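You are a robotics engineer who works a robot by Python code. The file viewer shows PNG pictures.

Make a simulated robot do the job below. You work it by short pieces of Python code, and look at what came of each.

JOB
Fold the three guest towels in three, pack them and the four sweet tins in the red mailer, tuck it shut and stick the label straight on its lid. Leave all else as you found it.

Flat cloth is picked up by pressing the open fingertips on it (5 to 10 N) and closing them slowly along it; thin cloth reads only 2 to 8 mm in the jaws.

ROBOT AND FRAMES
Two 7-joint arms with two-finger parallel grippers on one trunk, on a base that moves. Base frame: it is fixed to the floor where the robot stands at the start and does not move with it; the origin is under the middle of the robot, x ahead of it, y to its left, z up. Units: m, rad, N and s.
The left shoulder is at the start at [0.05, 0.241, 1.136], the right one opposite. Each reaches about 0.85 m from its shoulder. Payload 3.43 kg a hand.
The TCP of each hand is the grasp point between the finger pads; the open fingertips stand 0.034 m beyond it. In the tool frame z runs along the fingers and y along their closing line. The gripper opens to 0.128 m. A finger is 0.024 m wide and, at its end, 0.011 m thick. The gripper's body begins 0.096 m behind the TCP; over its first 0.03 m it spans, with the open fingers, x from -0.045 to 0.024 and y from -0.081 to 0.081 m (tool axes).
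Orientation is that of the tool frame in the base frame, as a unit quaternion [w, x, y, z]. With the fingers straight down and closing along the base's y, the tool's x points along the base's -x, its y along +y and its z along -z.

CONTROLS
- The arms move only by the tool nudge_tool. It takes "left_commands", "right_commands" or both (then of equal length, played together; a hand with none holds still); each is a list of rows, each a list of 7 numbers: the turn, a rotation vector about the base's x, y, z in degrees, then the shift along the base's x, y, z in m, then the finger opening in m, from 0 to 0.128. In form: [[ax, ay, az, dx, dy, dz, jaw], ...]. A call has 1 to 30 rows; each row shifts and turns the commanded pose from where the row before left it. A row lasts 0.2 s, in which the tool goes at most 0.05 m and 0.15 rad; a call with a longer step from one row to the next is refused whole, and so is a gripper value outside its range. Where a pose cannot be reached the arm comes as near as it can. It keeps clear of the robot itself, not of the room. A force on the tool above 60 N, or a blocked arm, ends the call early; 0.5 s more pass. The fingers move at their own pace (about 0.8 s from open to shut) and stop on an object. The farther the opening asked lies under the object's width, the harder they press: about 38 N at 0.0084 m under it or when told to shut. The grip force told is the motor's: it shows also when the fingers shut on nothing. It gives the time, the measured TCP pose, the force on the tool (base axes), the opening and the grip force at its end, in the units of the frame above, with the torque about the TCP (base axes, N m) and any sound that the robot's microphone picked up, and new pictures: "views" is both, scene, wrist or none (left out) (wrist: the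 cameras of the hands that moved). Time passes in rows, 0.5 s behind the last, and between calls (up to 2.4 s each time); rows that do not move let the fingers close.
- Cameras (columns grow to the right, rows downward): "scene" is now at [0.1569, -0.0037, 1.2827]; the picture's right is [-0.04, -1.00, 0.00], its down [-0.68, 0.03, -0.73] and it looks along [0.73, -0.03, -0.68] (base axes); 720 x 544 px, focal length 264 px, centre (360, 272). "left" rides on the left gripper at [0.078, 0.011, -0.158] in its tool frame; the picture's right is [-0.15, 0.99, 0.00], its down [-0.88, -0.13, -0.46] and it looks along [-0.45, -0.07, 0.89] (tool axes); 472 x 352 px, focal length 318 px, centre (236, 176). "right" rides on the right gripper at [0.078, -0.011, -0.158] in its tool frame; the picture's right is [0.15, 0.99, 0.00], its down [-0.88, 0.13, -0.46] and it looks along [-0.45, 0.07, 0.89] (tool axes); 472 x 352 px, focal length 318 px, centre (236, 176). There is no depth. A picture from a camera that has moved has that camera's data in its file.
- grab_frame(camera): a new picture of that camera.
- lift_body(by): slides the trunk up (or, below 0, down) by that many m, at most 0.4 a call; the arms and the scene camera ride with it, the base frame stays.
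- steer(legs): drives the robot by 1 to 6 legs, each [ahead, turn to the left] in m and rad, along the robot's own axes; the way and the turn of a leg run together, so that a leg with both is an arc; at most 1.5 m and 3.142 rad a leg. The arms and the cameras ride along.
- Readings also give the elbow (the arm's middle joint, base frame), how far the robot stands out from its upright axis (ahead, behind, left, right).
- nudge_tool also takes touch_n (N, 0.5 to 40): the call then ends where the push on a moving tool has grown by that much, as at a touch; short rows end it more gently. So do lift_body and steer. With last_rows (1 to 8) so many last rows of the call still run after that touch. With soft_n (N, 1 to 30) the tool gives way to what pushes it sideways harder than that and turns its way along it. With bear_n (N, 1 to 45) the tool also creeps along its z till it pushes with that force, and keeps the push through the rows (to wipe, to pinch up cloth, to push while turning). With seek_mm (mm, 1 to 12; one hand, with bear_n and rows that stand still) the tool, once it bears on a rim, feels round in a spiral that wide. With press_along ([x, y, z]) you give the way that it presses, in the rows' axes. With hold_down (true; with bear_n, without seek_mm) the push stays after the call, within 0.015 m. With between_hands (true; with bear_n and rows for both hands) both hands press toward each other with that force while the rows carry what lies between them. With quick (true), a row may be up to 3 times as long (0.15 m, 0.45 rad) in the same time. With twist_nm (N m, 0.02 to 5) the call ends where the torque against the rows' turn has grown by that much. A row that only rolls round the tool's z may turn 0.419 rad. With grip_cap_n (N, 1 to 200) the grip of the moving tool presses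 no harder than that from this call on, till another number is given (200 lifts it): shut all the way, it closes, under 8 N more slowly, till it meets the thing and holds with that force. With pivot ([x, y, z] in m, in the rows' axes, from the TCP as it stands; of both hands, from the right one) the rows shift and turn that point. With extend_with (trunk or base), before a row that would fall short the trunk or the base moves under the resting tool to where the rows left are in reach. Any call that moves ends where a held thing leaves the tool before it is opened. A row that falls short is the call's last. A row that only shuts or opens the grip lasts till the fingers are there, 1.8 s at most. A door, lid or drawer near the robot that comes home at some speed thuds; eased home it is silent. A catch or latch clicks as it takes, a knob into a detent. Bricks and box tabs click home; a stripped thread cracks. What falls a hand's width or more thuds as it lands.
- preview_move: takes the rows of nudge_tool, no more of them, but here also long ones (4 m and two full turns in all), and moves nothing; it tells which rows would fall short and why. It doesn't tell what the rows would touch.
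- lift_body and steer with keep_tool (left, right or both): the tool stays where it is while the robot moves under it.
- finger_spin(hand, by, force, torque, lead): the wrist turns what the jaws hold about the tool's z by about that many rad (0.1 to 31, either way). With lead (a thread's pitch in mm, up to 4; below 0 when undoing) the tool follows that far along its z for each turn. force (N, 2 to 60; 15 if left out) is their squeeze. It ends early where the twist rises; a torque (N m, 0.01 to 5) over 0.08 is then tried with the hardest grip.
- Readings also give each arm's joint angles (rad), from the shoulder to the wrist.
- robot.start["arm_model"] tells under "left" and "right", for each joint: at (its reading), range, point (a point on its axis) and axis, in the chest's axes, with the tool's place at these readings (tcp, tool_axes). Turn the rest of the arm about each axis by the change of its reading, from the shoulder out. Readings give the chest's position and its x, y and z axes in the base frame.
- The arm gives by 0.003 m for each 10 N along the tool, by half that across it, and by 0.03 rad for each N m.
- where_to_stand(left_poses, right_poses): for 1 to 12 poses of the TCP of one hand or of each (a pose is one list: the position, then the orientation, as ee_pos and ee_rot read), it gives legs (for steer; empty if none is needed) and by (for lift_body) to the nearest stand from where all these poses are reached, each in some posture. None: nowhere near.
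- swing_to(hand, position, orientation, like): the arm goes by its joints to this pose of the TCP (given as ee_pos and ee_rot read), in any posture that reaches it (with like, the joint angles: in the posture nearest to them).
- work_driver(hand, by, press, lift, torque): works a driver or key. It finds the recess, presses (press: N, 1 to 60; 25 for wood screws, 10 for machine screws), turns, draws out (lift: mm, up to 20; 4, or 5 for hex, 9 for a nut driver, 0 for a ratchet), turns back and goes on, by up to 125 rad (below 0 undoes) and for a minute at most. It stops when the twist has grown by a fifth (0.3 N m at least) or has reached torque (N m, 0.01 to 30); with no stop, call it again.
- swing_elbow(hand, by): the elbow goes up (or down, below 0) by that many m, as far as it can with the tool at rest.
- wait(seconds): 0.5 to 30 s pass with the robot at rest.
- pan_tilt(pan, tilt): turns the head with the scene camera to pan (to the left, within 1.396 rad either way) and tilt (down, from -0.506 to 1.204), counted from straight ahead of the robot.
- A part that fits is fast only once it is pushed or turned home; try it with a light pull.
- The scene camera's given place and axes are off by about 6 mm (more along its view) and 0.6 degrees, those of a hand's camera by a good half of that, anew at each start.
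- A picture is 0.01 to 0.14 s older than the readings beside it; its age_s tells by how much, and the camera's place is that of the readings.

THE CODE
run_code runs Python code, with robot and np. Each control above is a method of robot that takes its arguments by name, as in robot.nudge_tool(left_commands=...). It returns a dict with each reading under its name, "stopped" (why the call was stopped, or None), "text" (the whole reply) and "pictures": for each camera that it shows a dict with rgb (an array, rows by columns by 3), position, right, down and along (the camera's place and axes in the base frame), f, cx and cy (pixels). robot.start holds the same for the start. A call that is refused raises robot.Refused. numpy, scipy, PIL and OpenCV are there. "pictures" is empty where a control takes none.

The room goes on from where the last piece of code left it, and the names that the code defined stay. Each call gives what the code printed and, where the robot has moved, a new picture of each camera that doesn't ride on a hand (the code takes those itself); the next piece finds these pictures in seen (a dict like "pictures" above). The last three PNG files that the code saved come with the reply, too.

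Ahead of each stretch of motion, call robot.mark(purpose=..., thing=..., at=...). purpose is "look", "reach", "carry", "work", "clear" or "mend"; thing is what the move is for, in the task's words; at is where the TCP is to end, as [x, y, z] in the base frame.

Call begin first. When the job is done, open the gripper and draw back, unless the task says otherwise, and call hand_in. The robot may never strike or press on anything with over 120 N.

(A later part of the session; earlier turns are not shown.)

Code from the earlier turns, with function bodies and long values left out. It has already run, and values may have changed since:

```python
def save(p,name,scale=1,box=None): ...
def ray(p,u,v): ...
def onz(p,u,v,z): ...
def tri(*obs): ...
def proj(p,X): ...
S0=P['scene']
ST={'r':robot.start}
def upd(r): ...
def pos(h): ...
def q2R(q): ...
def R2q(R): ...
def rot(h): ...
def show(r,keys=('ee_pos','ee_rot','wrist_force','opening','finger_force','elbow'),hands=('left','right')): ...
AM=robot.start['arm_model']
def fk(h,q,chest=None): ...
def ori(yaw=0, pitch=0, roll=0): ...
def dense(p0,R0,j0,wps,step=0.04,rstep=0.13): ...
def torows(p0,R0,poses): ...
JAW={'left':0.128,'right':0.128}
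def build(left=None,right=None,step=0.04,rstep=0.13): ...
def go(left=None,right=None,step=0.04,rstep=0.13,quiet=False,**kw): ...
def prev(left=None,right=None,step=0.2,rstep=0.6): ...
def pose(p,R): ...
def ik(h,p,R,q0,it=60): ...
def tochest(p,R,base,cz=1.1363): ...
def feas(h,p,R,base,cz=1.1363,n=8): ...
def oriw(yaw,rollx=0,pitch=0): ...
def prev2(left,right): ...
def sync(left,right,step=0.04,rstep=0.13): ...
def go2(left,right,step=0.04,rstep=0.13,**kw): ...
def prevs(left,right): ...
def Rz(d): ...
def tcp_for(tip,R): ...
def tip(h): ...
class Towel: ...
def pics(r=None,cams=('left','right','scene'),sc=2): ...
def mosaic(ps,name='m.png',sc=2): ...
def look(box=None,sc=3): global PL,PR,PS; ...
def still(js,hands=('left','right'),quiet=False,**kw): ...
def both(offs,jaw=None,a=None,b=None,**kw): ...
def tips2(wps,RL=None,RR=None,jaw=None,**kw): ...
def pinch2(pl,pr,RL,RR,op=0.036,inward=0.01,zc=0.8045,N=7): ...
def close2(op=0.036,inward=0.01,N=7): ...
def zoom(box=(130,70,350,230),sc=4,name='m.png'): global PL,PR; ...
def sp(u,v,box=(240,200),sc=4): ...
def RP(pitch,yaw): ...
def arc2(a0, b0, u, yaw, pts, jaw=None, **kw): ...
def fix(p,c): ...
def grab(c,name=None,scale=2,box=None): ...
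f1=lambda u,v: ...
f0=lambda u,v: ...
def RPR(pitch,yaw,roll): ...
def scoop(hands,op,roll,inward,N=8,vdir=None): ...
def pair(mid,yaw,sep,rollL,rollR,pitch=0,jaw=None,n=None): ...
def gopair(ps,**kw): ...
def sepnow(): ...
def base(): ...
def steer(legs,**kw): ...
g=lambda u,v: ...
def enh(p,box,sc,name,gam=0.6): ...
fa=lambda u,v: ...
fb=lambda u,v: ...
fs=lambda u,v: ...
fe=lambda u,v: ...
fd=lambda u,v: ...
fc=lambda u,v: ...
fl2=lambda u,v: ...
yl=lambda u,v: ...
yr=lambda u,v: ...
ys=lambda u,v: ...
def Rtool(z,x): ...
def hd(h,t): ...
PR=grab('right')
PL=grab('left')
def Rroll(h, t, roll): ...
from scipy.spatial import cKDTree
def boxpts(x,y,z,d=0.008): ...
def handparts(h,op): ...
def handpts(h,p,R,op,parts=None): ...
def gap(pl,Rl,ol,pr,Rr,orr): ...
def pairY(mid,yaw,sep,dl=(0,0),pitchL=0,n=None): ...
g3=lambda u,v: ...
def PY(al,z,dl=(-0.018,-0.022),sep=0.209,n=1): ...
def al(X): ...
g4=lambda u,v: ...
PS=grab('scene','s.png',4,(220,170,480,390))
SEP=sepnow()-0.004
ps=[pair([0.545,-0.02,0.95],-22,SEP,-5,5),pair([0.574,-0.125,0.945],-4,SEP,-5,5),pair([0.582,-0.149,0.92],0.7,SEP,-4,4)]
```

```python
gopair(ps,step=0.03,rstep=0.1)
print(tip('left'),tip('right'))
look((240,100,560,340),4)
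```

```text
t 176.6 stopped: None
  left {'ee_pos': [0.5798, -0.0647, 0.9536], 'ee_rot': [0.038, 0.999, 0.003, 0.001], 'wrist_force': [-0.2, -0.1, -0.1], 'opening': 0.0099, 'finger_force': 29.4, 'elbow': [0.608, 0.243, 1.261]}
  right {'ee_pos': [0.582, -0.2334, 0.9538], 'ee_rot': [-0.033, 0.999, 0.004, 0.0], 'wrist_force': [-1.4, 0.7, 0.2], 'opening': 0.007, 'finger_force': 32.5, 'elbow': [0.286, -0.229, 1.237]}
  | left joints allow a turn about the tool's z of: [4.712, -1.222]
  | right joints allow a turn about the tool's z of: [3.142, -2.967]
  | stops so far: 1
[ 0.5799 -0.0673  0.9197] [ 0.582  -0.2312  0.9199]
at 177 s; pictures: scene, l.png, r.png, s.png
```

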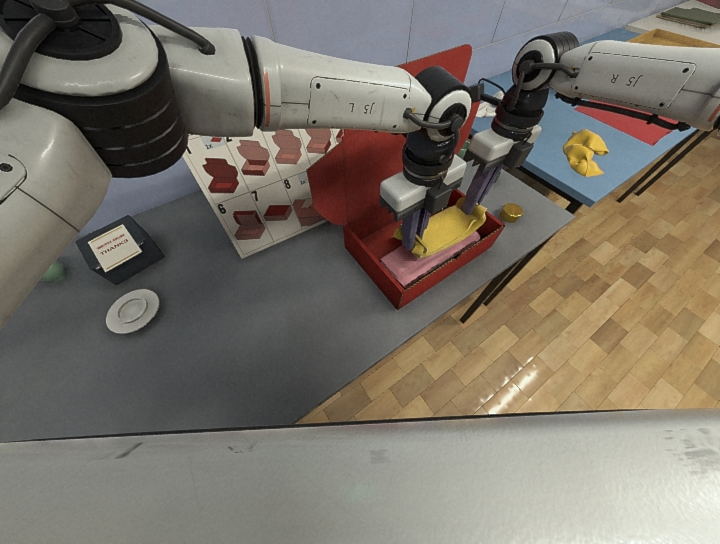

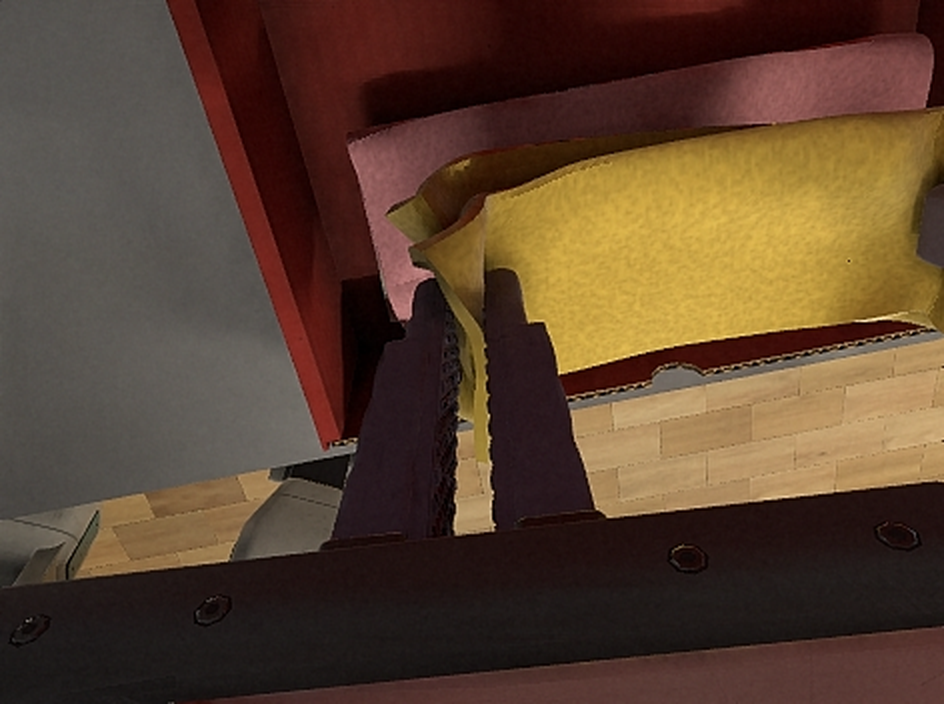

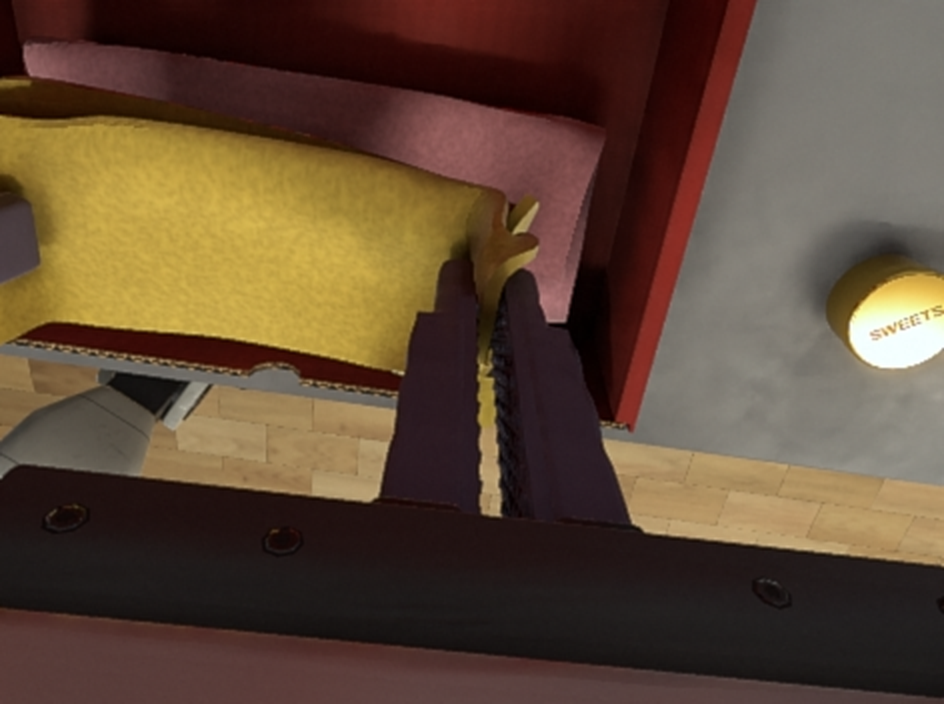

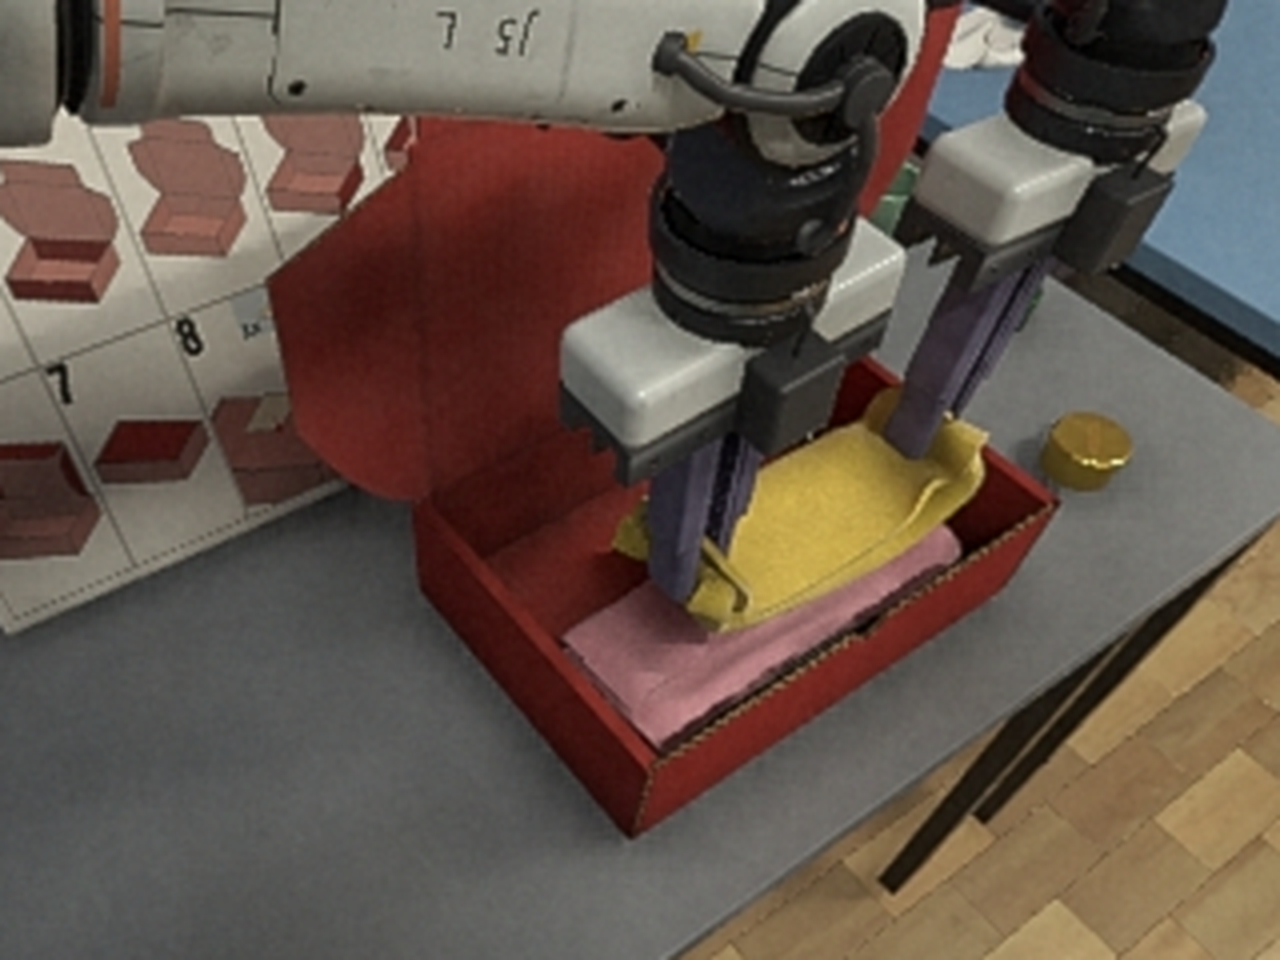

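```python
def T2(l,r): 
    x,e=tri((PL,l[0]/2,l[1]/2),(PR,r[0]/2,r[1]/2)); return x.round(4),e
print('pink FL',T2((348,143),(25,45)))
print('pink FR',T2((926,37),(605,127)))
print('notch',T2((678,366),(273,366)))
for u,v in [(700,135),(620,158),(700,335),(570,370),(880,315)]:
    print((u,v),onz(PL,u/2,v/2,0.915).round(3))
for u,v in [(250,128),(100,120),(250,340),(100,322)]:
    print((u,v),onz(PR,u/2,v/2,0.915).round(3))
print('gold',onz(PR,905/2,320/2,0.829))
```

```text
pink FL (array([ 0.6236, -0.0279,  0.8354]), [0.0001, 0.0001])
pink FR (array([ 0.6299, -0.2697,  0.8358]), [0.001, 0.001])
notch (array([ 0.5204, -0.1496,  0.883 ]), [0.0004, 0.0004])
(700, 135) [ 0.62  -0.144  0.915]
(620, 158) [ 0.617 -0.119  0.915]
(700, 335) [ 0.551 -0.146  0.915]
(570, 370) [ 0.545 -0.098  0.915]
(880, 315) [ 0.548 -0.211  0.915]
(250, 128) [ 0.621 -0.153  0.915]
(100, 120) [ 0.616 -0.106  0.915]
(250, 340) [ 0.548 -0.152  0.915]
(100, 322) [ 0.545 -0.098  0.915]
gold [ 0.5694 -0.4283  0.829 ]
at 177 s; pictures: none, as the robot has not moved
```

```python
print(tip('left'),tip('right'))
gopair([pair([0.583,-0.149,0.865],0.7,SEP,-4,4),pair([0.583,-0.149,0.846],0.7,SEP,-4,4,n=2)],step=0.03)
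robot.mark(purpose='clear',thing='folded yellow guest towel',at=[0.583,-0.149,0.97])
still([0.02,0.034])
look((240,100,560,340),4)
```

```text
[ 0.5799 -0.0673  0.9197] [ 0.582  -0.2312  0.9199]
t 177.8 stopped: None
  left {'ee_pos': [0.5824, -0.0647, 0.881], 'ee_rot': [0.032, 0.999, 0.006, -0.001], 'wrist_force': [-0.5, -0.8, 3.4], 'opening': 0.0099, 'finger_force': 29.8, 'elbow': [0.602, 0.233, 1.216]}
  right {'ee_pos': [0.5846, -0.2335, 0.8816], 'ee_rot': [-0.036, 0.999, 0.007, 0.001], 'wrist_force': [-1.2, 1.5, 2.0], 'opening': 0.007, 'finger_force': 32.4, 'elbow': [0.299, -0.223, 1.205]}
  | left joints allow a turn about the tool's z of: [4.712, -1.222]
  | right joints allow a turn about the tool's z of: [3.142, -2.793]
  | stops so far: 1
t 178.7 stopped: None
  left {'ee_pos': [0.5826, -0.064, 0.8802], 'wrist_force': [-1.5, 0.4, 1.6], 'opening': 0.0338, 'finger_force': 0.0}
  right {'ee_pos': [0.584, -0.2343, 0.8797], 'wrist_force': [-0.3, -1.2, 1.0], 'opening': 0.0338, 'finger_force': 0.1}
  | left joints allow a turn about the tool's z of: [4.712, -1.222]
  | right joints allow a turn about the tool's z of: [3.142, -2.793]
  | stops so far: 1
at 179 s; pictures: scene, l.png, r.png, s.png
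```

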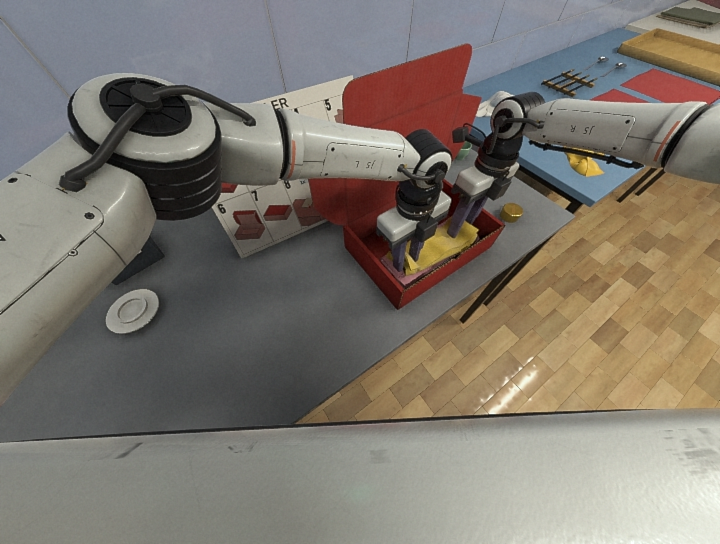

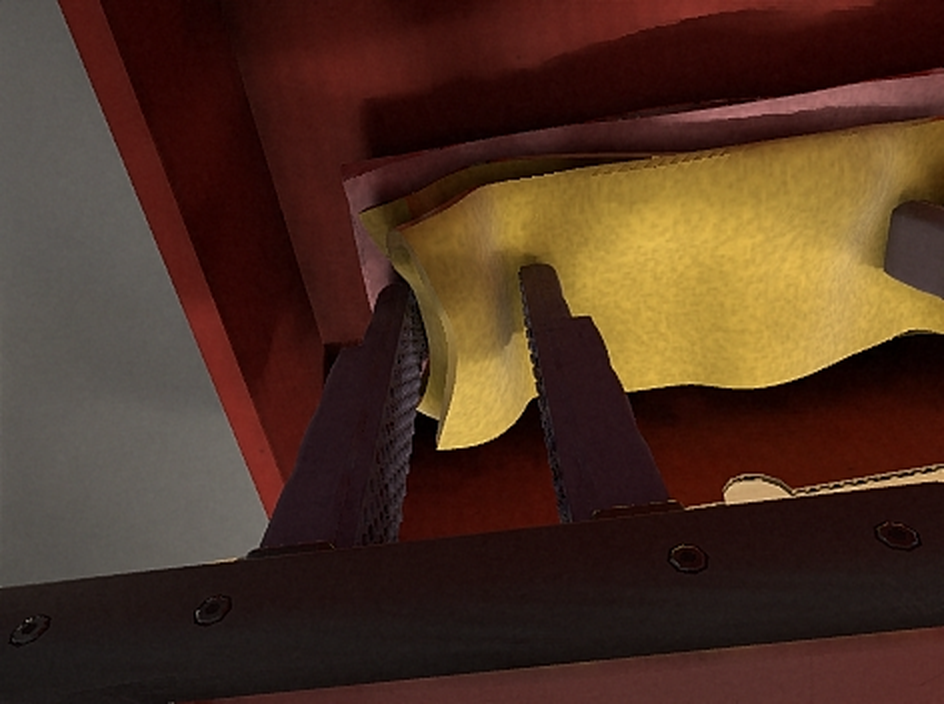

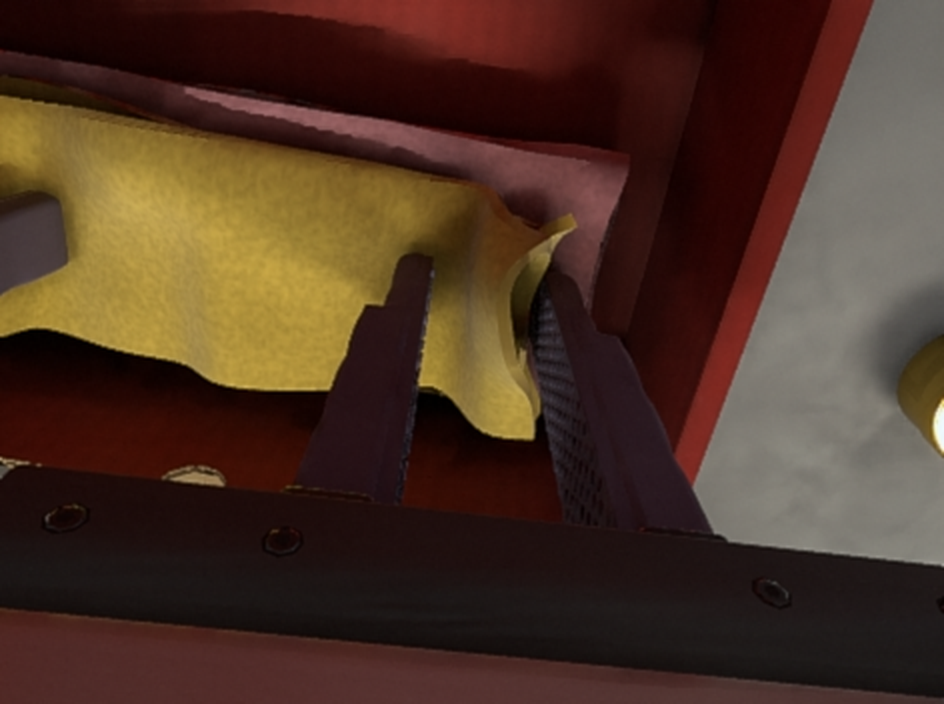

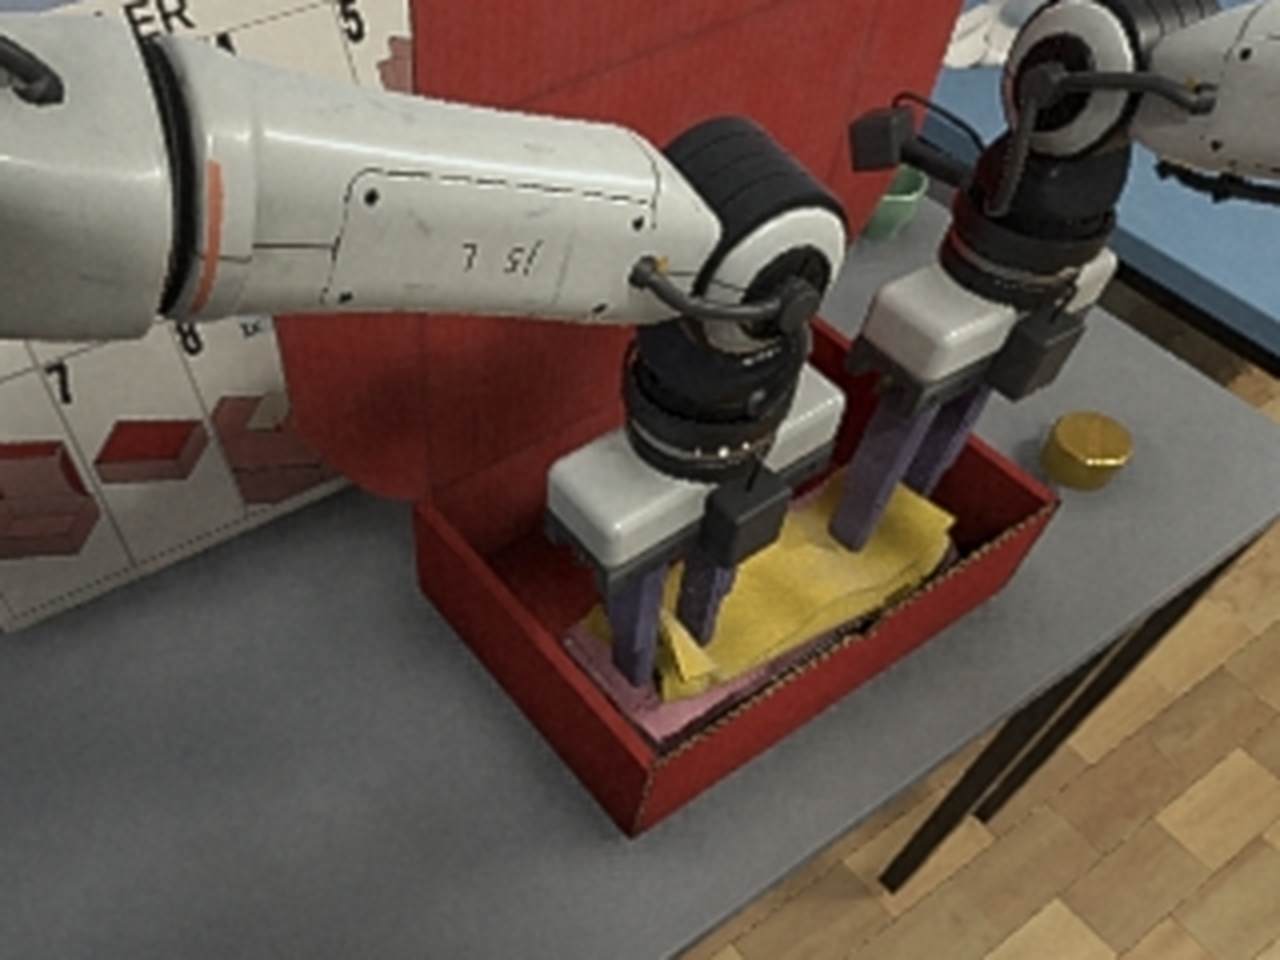

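```python
gopair([pair([0.583,-0.149,0.856],0.7,SEP+0.024,-4,4,n=1),pair([0.583,-0.149,0.885],0.7,SEP+0.03,-4,4,n=1),pair([0.58,-0.149,0.94],0.7,SEP+0.03,-3,3)],step=0.035)
look((240,100,560,340),4)
```

```text
t 180.2 stopped: None
  left {'ee_pos': [0.5786, -0.0504, 0.9741], 'ee_rot': [0.025, 1.0, 0.006, -0.002], 'wrist_force': [-0.2, 0.6, -2.3], 'opening': 0.0338, 'finger_force': 0.0, 'elbow': [0.615, 0.253, 1.275]}
  right {'ee_pos': [0.5818, -0.2486, 0.9742], 'ee_rot': [-0.029, 1.0, 0.006, -0.001], 'wrist_force': [0.0, 0.0, -0.2], 'opening': 0.034, 'finger_force': 0.0, 'elbow': [0.286, -0.228, 1.246]}
  | left joints allow a turn about the tool's z of: [4.712, -1.222]
  | right joints allow a turn about the tool's z of: [3.142, -2.967]
  | stops so far: 1
at 180 s; pictures: scene, l.png, r.png, s.png
```

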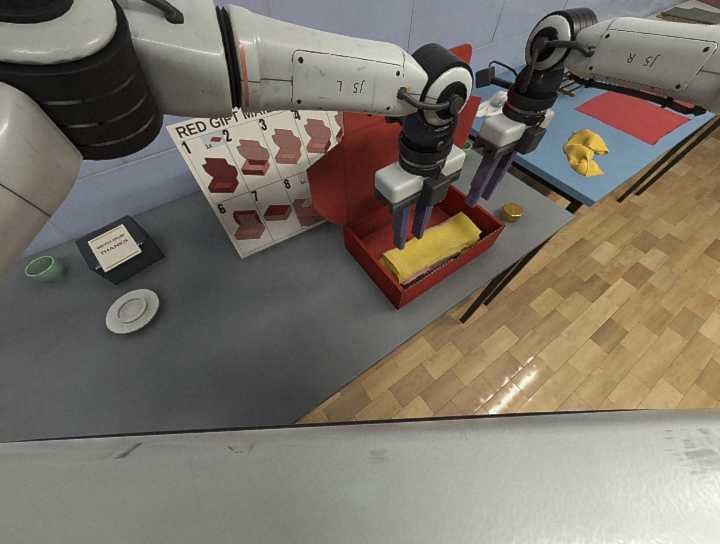

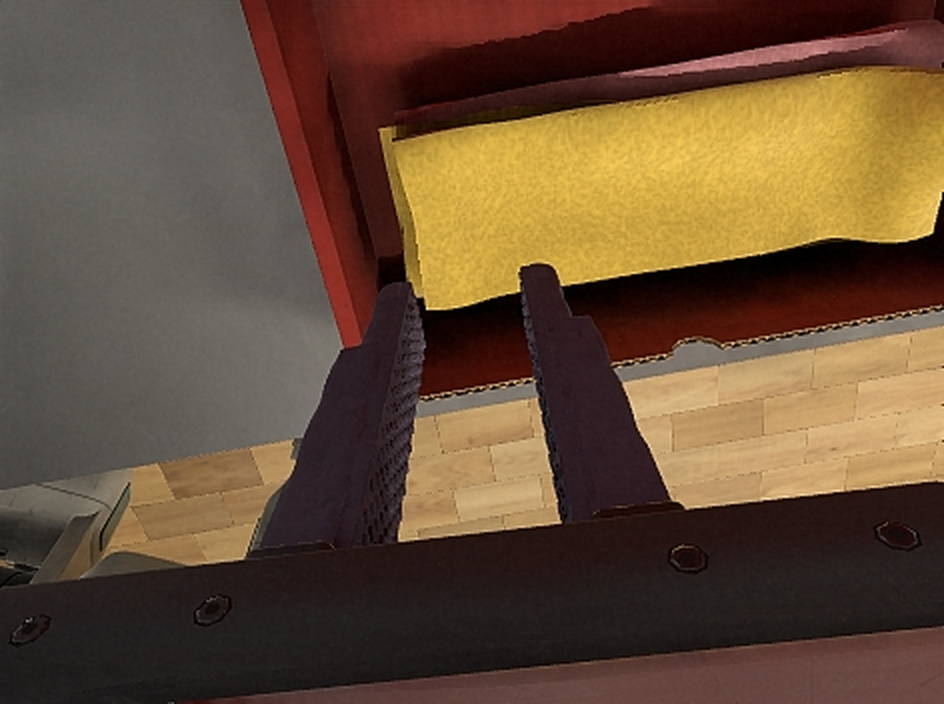

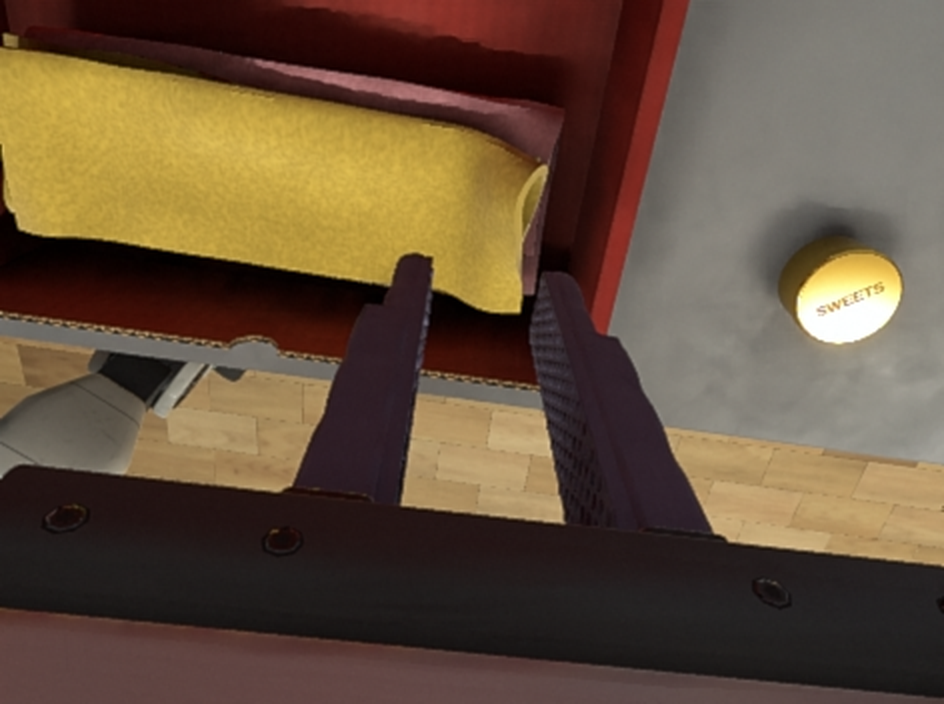

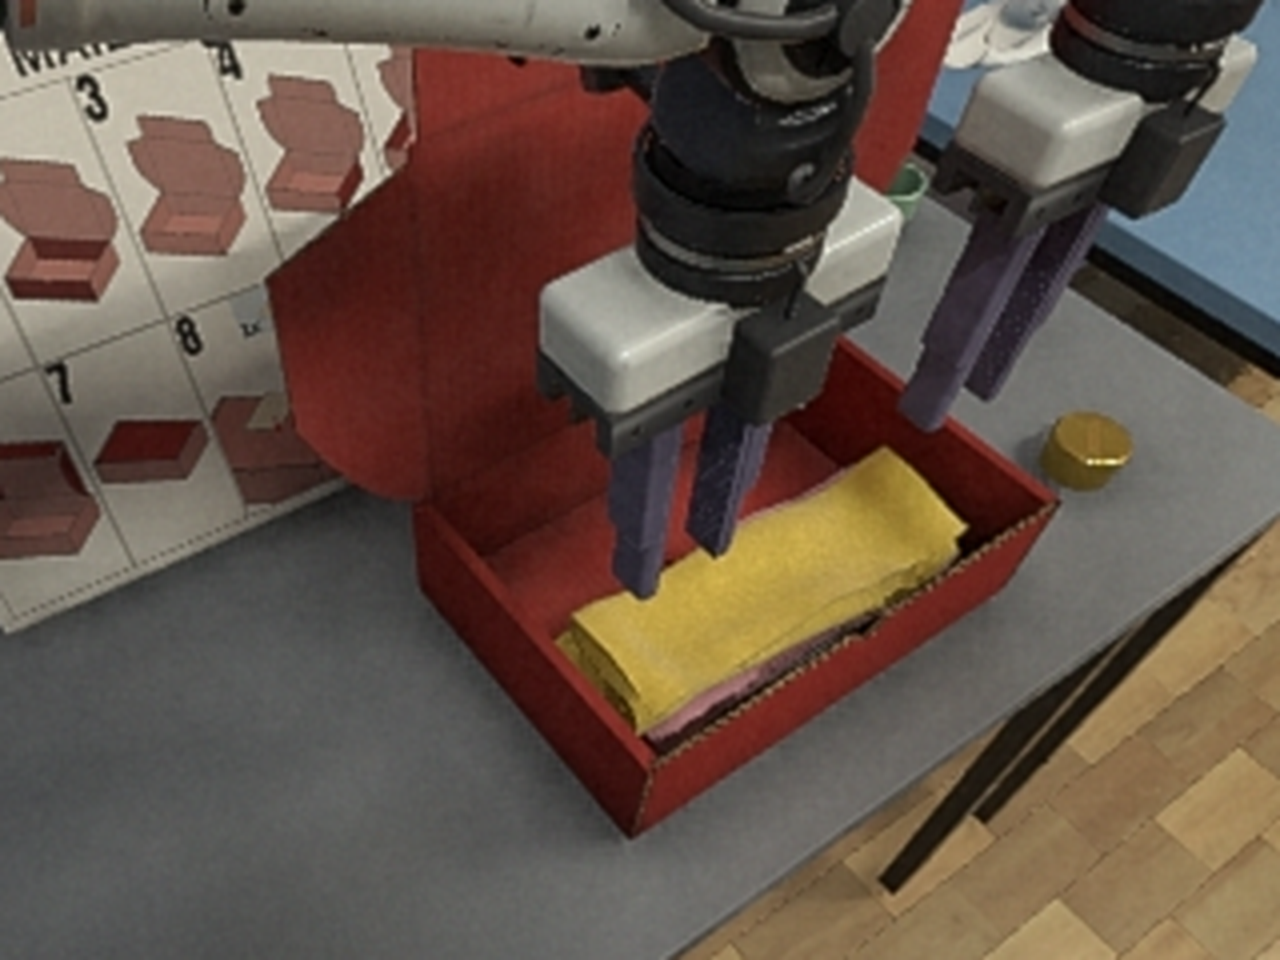

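```python
YP=(PL,PR,PS)
print('bottom FL',T2((380,128),(3,33)))
print('top NL',T2((428,308),(20,232)))
print('top NR',T2((935,232),(520,312)))
print('top FR',onz(PR,545/2,165/2,0.865), 'top FL', onz(PL,392/2,140/2,0.865))
b=ST['base']; cz=ST['r']['chest_pos'][2] if 'chest_pos' in ST['r'] else 1.215
print([k for k in ST['r'].keys() if 'chest' in k or 'trunk' in k], cz)
for yaw in (-30,0,20,40,60,80):
    for pitch in (0,-15):
        print(yaw,pitch,feas('left',[0.484,0.74,0.84],RP(pitch,yaw),b,cz=1.215))
print(ST['r']['text'])
```

```text
bottom FL (array([ 0.6232, -0.0227,  0.8363]), [0.0003, 0.0003])
top NL (array([ 0.5421, -0.031 ,  0.8569]), [0.0012, 0.0012])
top NR (array([ 0.5449, -0.2669,  0.8594]), [0.0005, 0.0005])
top FR [ 0.613  -0.2642  0.865 ] top FL [ 0.6212 -0.0295  0.865 ]
['trunk travel left (down, up)', 'chest position', 'chest axes'] 1.215
-30 0 (np.float64(0.38), array([ 0.18,  2.19, -1.9 ,  2.16, -1.76, -0.09,  0.01]), array([0.01, 0.51, 1.37]))
-30 -15 (np.float64(0.34), array([ 0.42,  2.2 , -2.22,  2.08, -1.96, -0.4 ,  0.04]), array([-0.03,  0.5 ,  1.36]))
0 0 (np.float64(0.3), array([ 0.5 ,  2.27, -2.03,  2.16, -1.46,  0.13,  0.12]), array([-0.05,  0.49,  1.37]))
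0 -15 (np.float64(0.09), array([ 0.86,  2.47, -2.33,  2.19, -2.69,  0.04,  1.06]), array([-0.14,  0.44,  1.36]))
20 0 (np.float64(0.38), array([ 0.17,  2.18, -1.89,  2.16, -1.73, -0.1 ,  0.86]), array([0.02, 0.51, 1.37]))
20 -15 (np.float64(0.03), array([ 0.89,  2.49, -2.32,  2.25, -2.83,  0.21,  1.53]), array([-0.14,  0.44,  1.35]))
40 0 (np.float64(0.37), array([ 0.25,  2.2 , -1.93,  2.16, -1.96, -0.05,  1.41]), array([0.  , 0.5 , 1.38]))
40 -15 (np.float64(0.03), array([ 0.88,  2.46, -2.29,  2.31, -2.83,  0.37,  1.91]), array([-0.14,  0.45,  1.35]))
60 0 (np.float64(0.21), array([ 0.74,  2.36, -2.11,  2.16, -1.59,  0.32,  1.21]), array([-0.1 ,  0.47,  1.36]))
60 -15 (np.float64(0.12), array([ 0.92,  2.44, -2.25,  2.34, -2.65,  0.53,  2.1 ]), array([-0.14,  0.45,  1.34]))
80 0 (np.float64(0.21), array([-0.94,  0.09,  1.31,  2.16, -2.2 ,  1.76,  1.06]), array([-0.2 ,  0.29,  1.03]))
80 -15 (np.float64(0.24), array([ 0.78,  2.33, -2.15,  2.34, -2.59,  0.58,  2.54]), array([-0.1 ,  0.48,  1.35]))
t: 180.2
left_ee_pos: [0.5786, -0.0504, 0.9741]
left_ee_rot: [0.025, 1.0, 0.006, -0.002]
left_wrist_force: [-0.2, 0.6, -2.3]
left_torque: [-0.21, 0.07, -0.05]
left_opening: 0.0338
left_finger_force: 0.0
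left_joint angles: [1.789, -0.176, -1.918, 1.131, -1.21, 1.276, 1.77]
left_elbow: [0.615, 0.253, 1.275]
right_ee_pos: [0.5818, -0.2486, 0.9742]
right_ee_rot: [-0.029, 1.0, 0.006, -0.001]
right_wrist_force: [0.0, 0.0, -0.2]
right_torque: [0.0, 0.13, -0.05]
right_opening: 0.034
right_finger_force: 0.0
right_joint angles: [1.707, 0.649, -1.847, 1.161, -1.335, 1.443, -0.066]
right_elbow: [0.286, -0.228, 1.246]
left joints allow a turn about the tool's z of: [4.712, -1.222]
right joints allow a turn about the tool's z of: [3.142, -2.967]
trunk travel left (down, up): [-0.387, 0.014]
robot x, y, heading: [0.2321, 0.2789, -0.533]
stands out: [0.66, 0.28, 0.3, 0.48]
chest position: [0.2306, 0.2833, 1.2164]
chest axes: [[0.862, -0.5069, 0.0], [0.5069, 0.862, 0.0001], [0.0, -0.0001, 1.0]]
head pan, tilt: [-0.051, 1.0]
stops so far: 1
at 180 s; pictures: none, as the robot has not moved
```

```python
save(S0,'a.png',2)
print(S0['position'])
for n in 'A B C D E L2 BL1 BR1 BS1 PK YS YH'.split():
    v=globals().get(n)
    print(n,type(v), (np.round(v['position'],2),np.round(v['along'],2),v['rgb'].shape) if isinstance(v,dict) and 'position' in v else '')
```

```text
[ 0.1569 -0.0037  1.2827]
A <class 'dict'> (array([0.14, 0.06, 1.29]), array([ 0.56,  0.52, -0.65]), (544, 720, 3))
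B <class 'dict'> (array([ 0.14, -0.06,  1.29]), array([ 0.59, -0.49, -0.64]), (544, 720, 3))
C <class 'dict'> (array([0.15, 0.04, 1.29]), array([ 0.73,  0.35, -0.58]), (544, 720, 3))
D <class 'dict'> (array([0.38, 0.33, 1.29]), array([ 0.73,  0.37, -0.58]), (544, 720, 3))
E <class 'dict'> (array([0.37, 0.28, 1.26]), array([ 0.54, -0.02, -0.84]), (544, 720, 3))
L2 <class 'dict'> (array([0.6 , 0.57, 1.41]), array([ 0.45, -0.06, -0.89]), (352, 472, 3))
BL1 <class 'dict'> (array([ 0.66, -0.07,  1.11]), array([-0.45,  0.02, -0.89]), (352, 472, 3))
BR1 <class 'dict'> (array([ 0.66, -0.24,  1.11]), array([-0.45, -0.02, -0.89]), (352, 472, 3))
BS1 <class 'dict'> (array([0.35, 0.21, 1.34]), array([ 0.45, -0.3 , -0.84]), (544, 720, 3))
PK <class 'dict'> (array([0.36, 0.34, 1.34]), array([ 0.5 ,  0.2 , -0.84]), (544, 720, 3))
YS <class 'dict'> (array([0.38, 0.37, 1.34]), array([ 0.47,  0.26, -0.84]), (544, 720, 3))
YH <class 'tuple'>
at 180 s; pictures: a.png
```

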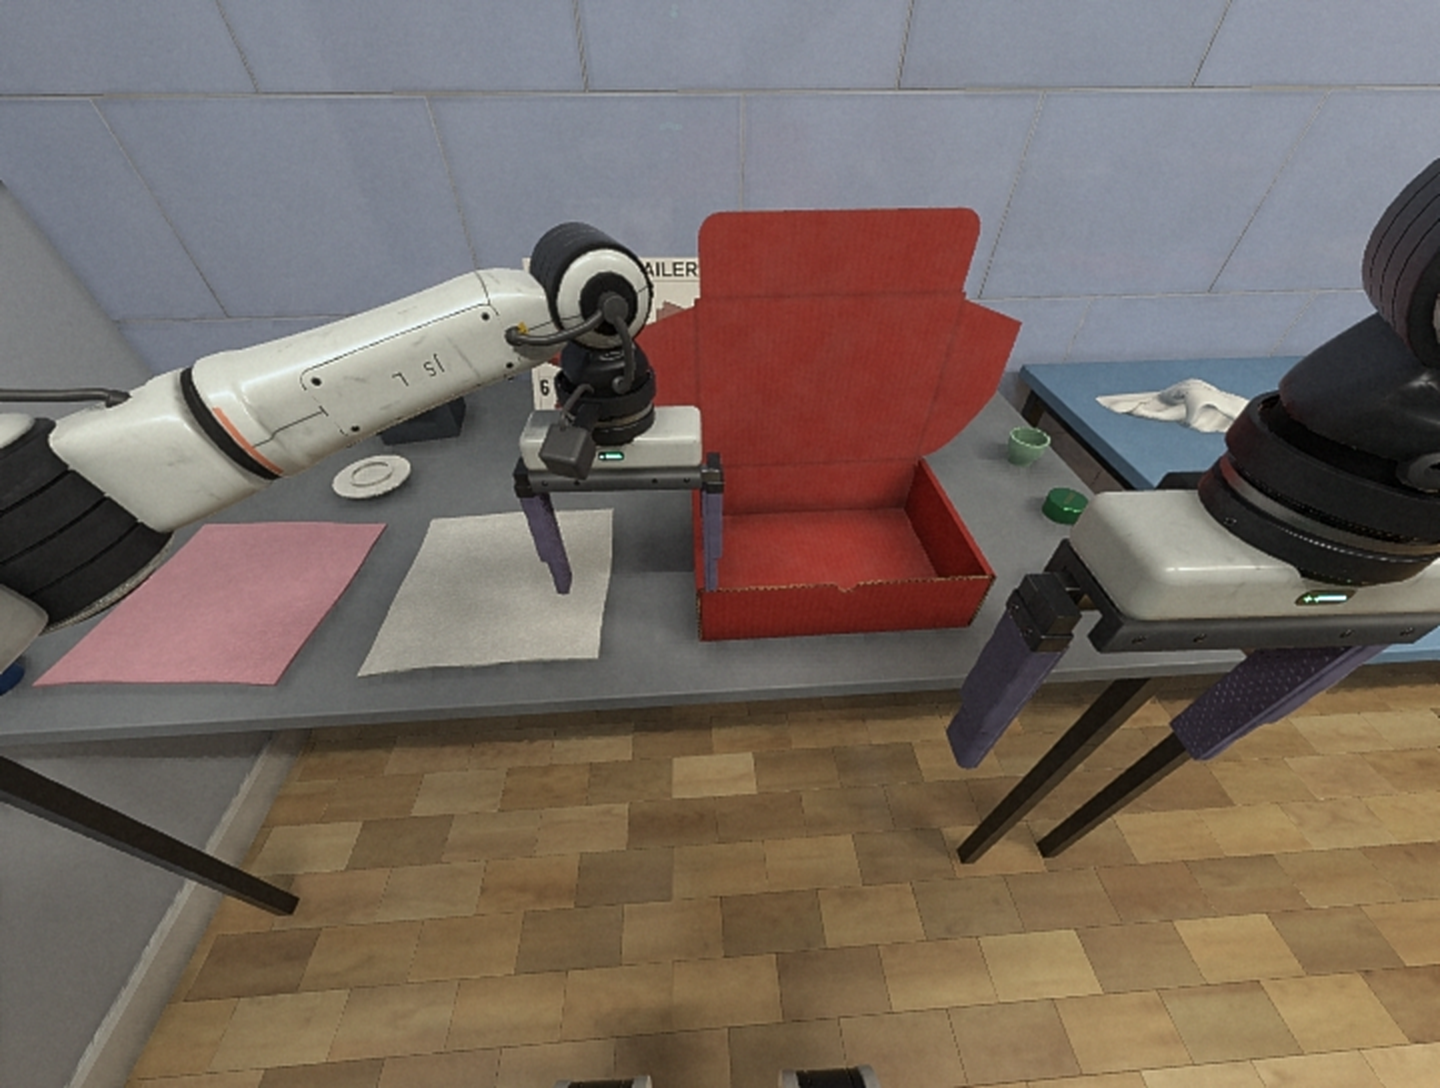

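```python
for yaw in (-60,-40,-20,0,30,60,90,120):
    R=RP(-25,yaw); p=tcp_for([0.484,0.74,0.812],R)
    print(yaw,feas('left',p,R,b,cz=1.215))
print(np.array(AM['left']['range']).round(2))
```

```text
-60 (np.float64(0.1), array([ 0.71,  2.23, -2.38,  1.8 , -2.77, -0.66,  0.25]), array([-0.08,  0.49,  1.34]))
-40 (np.float64(0.03), array([ 0.88,  2.41, -2.44,  1.91, -2.83, -0.49,  0.52]), array([-0.13,  0.46,  1.35]))
-20 (np.float64(0.07), array([ 0.86,  2.44, -2.49,  2.03, -2.34, -0.38,  0.31]), array([-0.13,  0.45,  1.35]))
0 (np.float64(0.04), array([ 0.92,  2.53, -2.51,  2.17, -1.67, -0.24, -0.1 ]), array([-0.16,  0.43,  1.35]))
30 None
60 None
90 (np.float64(0.23), array([ 1.04,  2.29, -2.24,  2.45, -2.64,  1.04,  2.72]), array([-0.12,  0.48,  1.3 ]))
120 (np.float64(0.15), array([ 1.5 ,  2.41, -2.24,  2.33, -2.27,  1.43,  2.73]), array([-0.17,  0.46,  1.22]))
[[-1.15  2.97]
 [-0.4   2.57]
 [-2.57  2.57]
 [ 0.03  2.51]
 [-2.86  2.86]
 [-2.01  2.01]
 [-3.    3.  ]]
at 180 s; pictures: none, as the robot has not moved
```

```python
def quad(a,b,c,d,s=0.006):
    a,b,c,d=map(np.array,(a,b,c,d)); n=int(max(np.linalg.norm(b-a),np.linalg.norm(c-d))/s)+2; m=int(max(np.linalg.norm(d-a),np.linalg.norm(c-b))/s)+2
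    u,v=np.meshgrid(np.linspace(0,1,n),np.linspace(0,1,m)); u=u.reshape(-1,1); v=v.reshape(-1,1)
    return (1-v)*((1-u)*a+u*b)+v*((1-u)*d+u*c)
LID=np.vstack([quad((.725,-.005,.885),(.729,-.293,.885),(.735,-.293,1.09),(.731,-.005,1.09)),
 quad((.731,-.01,1.09),(.735,-.288,1.09),(.787,-.288,1.159),(.784,-.01,1.159)),
 quad((.725,-.005,.89),(.720,.071,.95),(.725,.07,1.061),(.731,-.005,1.09)),
 quad((.729,-.293,.89),(.738,-.367,.95),(.744,-.367,1.058),(.735,-.293,1.09))])
def wall(p,q): return quad((*p,.801),(*q,.801),(*q,.886),(*p,.886),.004)
WALLS=np.vstack([wall((.514,.003),(.518,-.302)),wall((.723,.005),(.727,-.3)),wall((.512,.003),(.725,.005)),wall((.515,-.006),(.725,-.004)),wall((.516,-.302),(.729,-.3)),wall((.517,-.293),(.727,-.291))])
CARD=quad((.837,.246,.801),(.837,-.2,.801),(.991,-.2,1.066),(.991,.24,1.066),.01)
OB={'lid':cKDTree(LID),'walls':cKDTree(WALLS),'card':cKDTree(CARD)}
def clr(h,p,R,op,obs=None):
    P_=handparts(h,op); out={}
    for k,t in (obs or OB).items():
        out[k]=min((round(float(t.query(R.apply(v)+p)[0].min()),3),n) for n,v in P_.items())
    return out
def clrpath(h,wps,obs=None,start=None):
    p0,R0,j0=start or (pos(h),rot(h),JAW[h])
    res=[clr(h,p,R,j,obs) for p,R,j in dense(p0,R0,j0,wps,0.02,0.08)]
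    return {k:min(r[k] for r in res) for k in res[0]}
def W(rel,b=None):
    b=b or ST['base']; return Rz(np.degrees(b[2])).apply(rel)+[b[0],b[1],0]
def arc(b,legs,n=1):
    x,y,h=b; out=[]
    for a,t in legs:
        for i in range(n):
            aa,tt=a/n,t/n; s=np.sinc(tt/2/np.pi); x+=aa*s*np.cos(h+tt/2); y+=aa*s*np.sin(h+tt/2); h+=tt; out.append([x,y,h])
    return out
hb=np.degrees(b[2])
wl=[([0.575,0.04,0.985],RP(-15,-12),0.06),(W([0.42,0.14,0.98]),RP(-25,hb),0.08)]
wr=[([0.53,-0.215,0.985],RP(-12,-12),0.06),(W([0.42,-0.26,0.98]),RP(-25,hb),0.08)]
print(wl[1][0],wr[1][0],clrpath('left',wl),clrpath('right',wr))
prevs(wl,wr)
legs=[[-0.08,1.25]]
for bb in arc(b,legs,10):
    print(np.round(bb,2),clr('left',W([0.42,0.14,0.98],bb),RP(-25,np.degrees(bb[2])),0.08)['lid'],clr('right',W([0.42,-0.26,0.98],bb),RP(-25,np.degrees(bb[2])),0.08))
```

```text
[0.6652 0.1865 0.98  ] [ 0.4623 -0.1582  0.98  ] {'lid': (0.072, 'cam'), 'walls': (0.054, 'f-'), 'card': (0.184, 'f-')} {'lid': (0.082, 'cam'), 'walls': (0.06, 'f+'), 'card': (0.291, 'f-')}
every row is in reach
[ 0.23  0.28 -0.41] (0.128, 'f+') {'lid': (0.177, 'f-'), 'walls': (0.059, 'f-'), 'card': (0.324, 'f-')}
[ 0.22  0.29 -0.28] (0.183, 'f+') {'lid': (0.14, 'f-'), 'walls': (0.062, 'f+'), 'card': (0.293, 'f-')}
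[ 0.21  0.29 -0.16] (0.239, 'f+') {'lid': (0.108, 'f-'), 'walls': (0.058, 'f-'), 'card': (0.267, 'f-')}
[ 0.2   0.29 -0.03] (0.296, 'f+') {'lid': (0.08, 'f-'), 'walls': (0.062, 'f+'), 'card': (0.247, 'f-')}
[0.19 0.29 0.09] (0.353, 'body') {'lid': (0.059, 'f+'), 'walls': (0.06, 'f+'), 'card': (0.225, 'f+')}
[0.19 0.29 0.22] (0.406, 'body') {'lid': (0.033, 'f+'), 'walls': (0.091, 'f+'), 'card': (0.206, 'f+')}
[0.18 0.28 0.34] (0.458, 'body') {'lid': (0.064, 'f+'), 'walls': (0.141, 'f+'), 'card': (0.194, 'f+')}
[0.17 0.28 0.47] (0.508, 'body') {'lid': (0.109, 'body'), 'walls': (0.197, 'f+'), 'card': (0.188, 'f+')}
[0.16 0.28 0.59] (0.555, 'body') {'lid': (0.155, 'body'), 'walls': (0.252, 'f+'), 'card': (0.191, 'f+')}
[0.16 0.27 0.72] (0.598, 'body') {'lid': (0.203, 'body'), 'walls': (0.307, 'body'), 'card': (0.215, 'f+')}
at 180 s; pictures: scene
```

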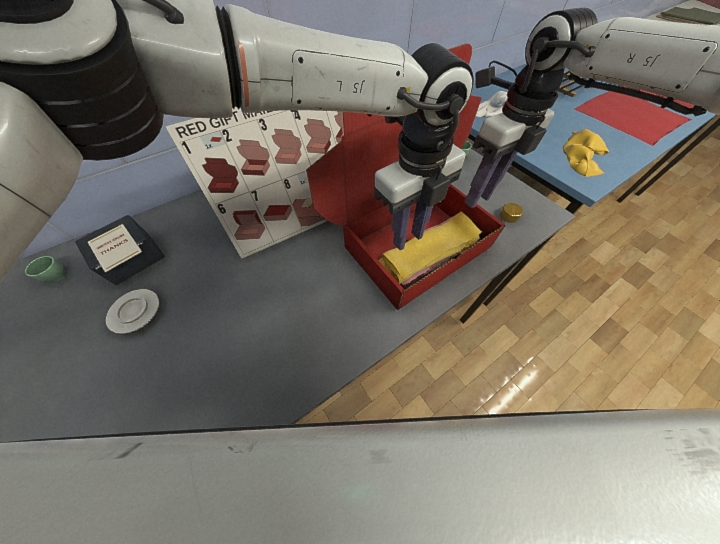

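```python
wr=[([0.53,-0.215,0.985],RP(-12,-12),0.06),(W([0.40,-0.24,0.98]),RP(-25,hb),0.08)]
robot.mark(purpose='reach',thing='blue sweet tin',at=[0.474,0.732,0.843])
go2(wl,wr)
steer([[-0.10,1.25]])
look((0,0,720,544),2)
```

```text
t 182.3 stopped: None
  left {'ee_pos': [0.6657, 0.1863, 0.9801], 'ee_rot': [0.06, 0.941, -0.257, 0.21], 'wrist_force': [-0.8, 1.3, -0.7], 'opening': 0.0799, 'finger_force': 0.0, 'elbow': [0.678, 0.478, 1.346]}
  right {'ee_pos': [0.4546, -0.1304, 0.98], 'ee_rot': [0.058, 0.941, -0.258, 0.21], 'wrist_force': [-0.7, 0.7, -1.6], 'opening': 0.0804, 'finger_force': 0.0, 'elbow': [0.133, -0.258, 1.245]}
  | left joints allow a turn about the tool's z of: [4.887, -1.396]
  | right joints allow a turn about the tool's z of: [1.745, -4.538]
  | stops so far: 1
t 185.8 stopped: None
  left {'ee_pos': [0.3655, 0.6584, 0.9797], 'ee_rot': [-0.077, 0.912, 0.346, 0.204], 'wrist_force': [-2.3, 0.3, -1.2], 'opening': 0.0799, 'finger_force': 0.0, 'elbow': [0.093, 0.76, 1.346]}
  right {'ee_pos': [0.6015, 0.36, 0.9799], 'ee_rot': [-0.076, 0.913, 0.345, 0.202], 'wrist_force': [1.3, -1.3, 0.0], 'opening': 0.0804, 'finger_force': 0.1, 'elbow': [0.623, 0.014, 1.246]}
  | stops so far: 1
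[0.1388, 0.2739, 0.725]
at 186 s; pictures: scene, l.png, r.png, s.png
```

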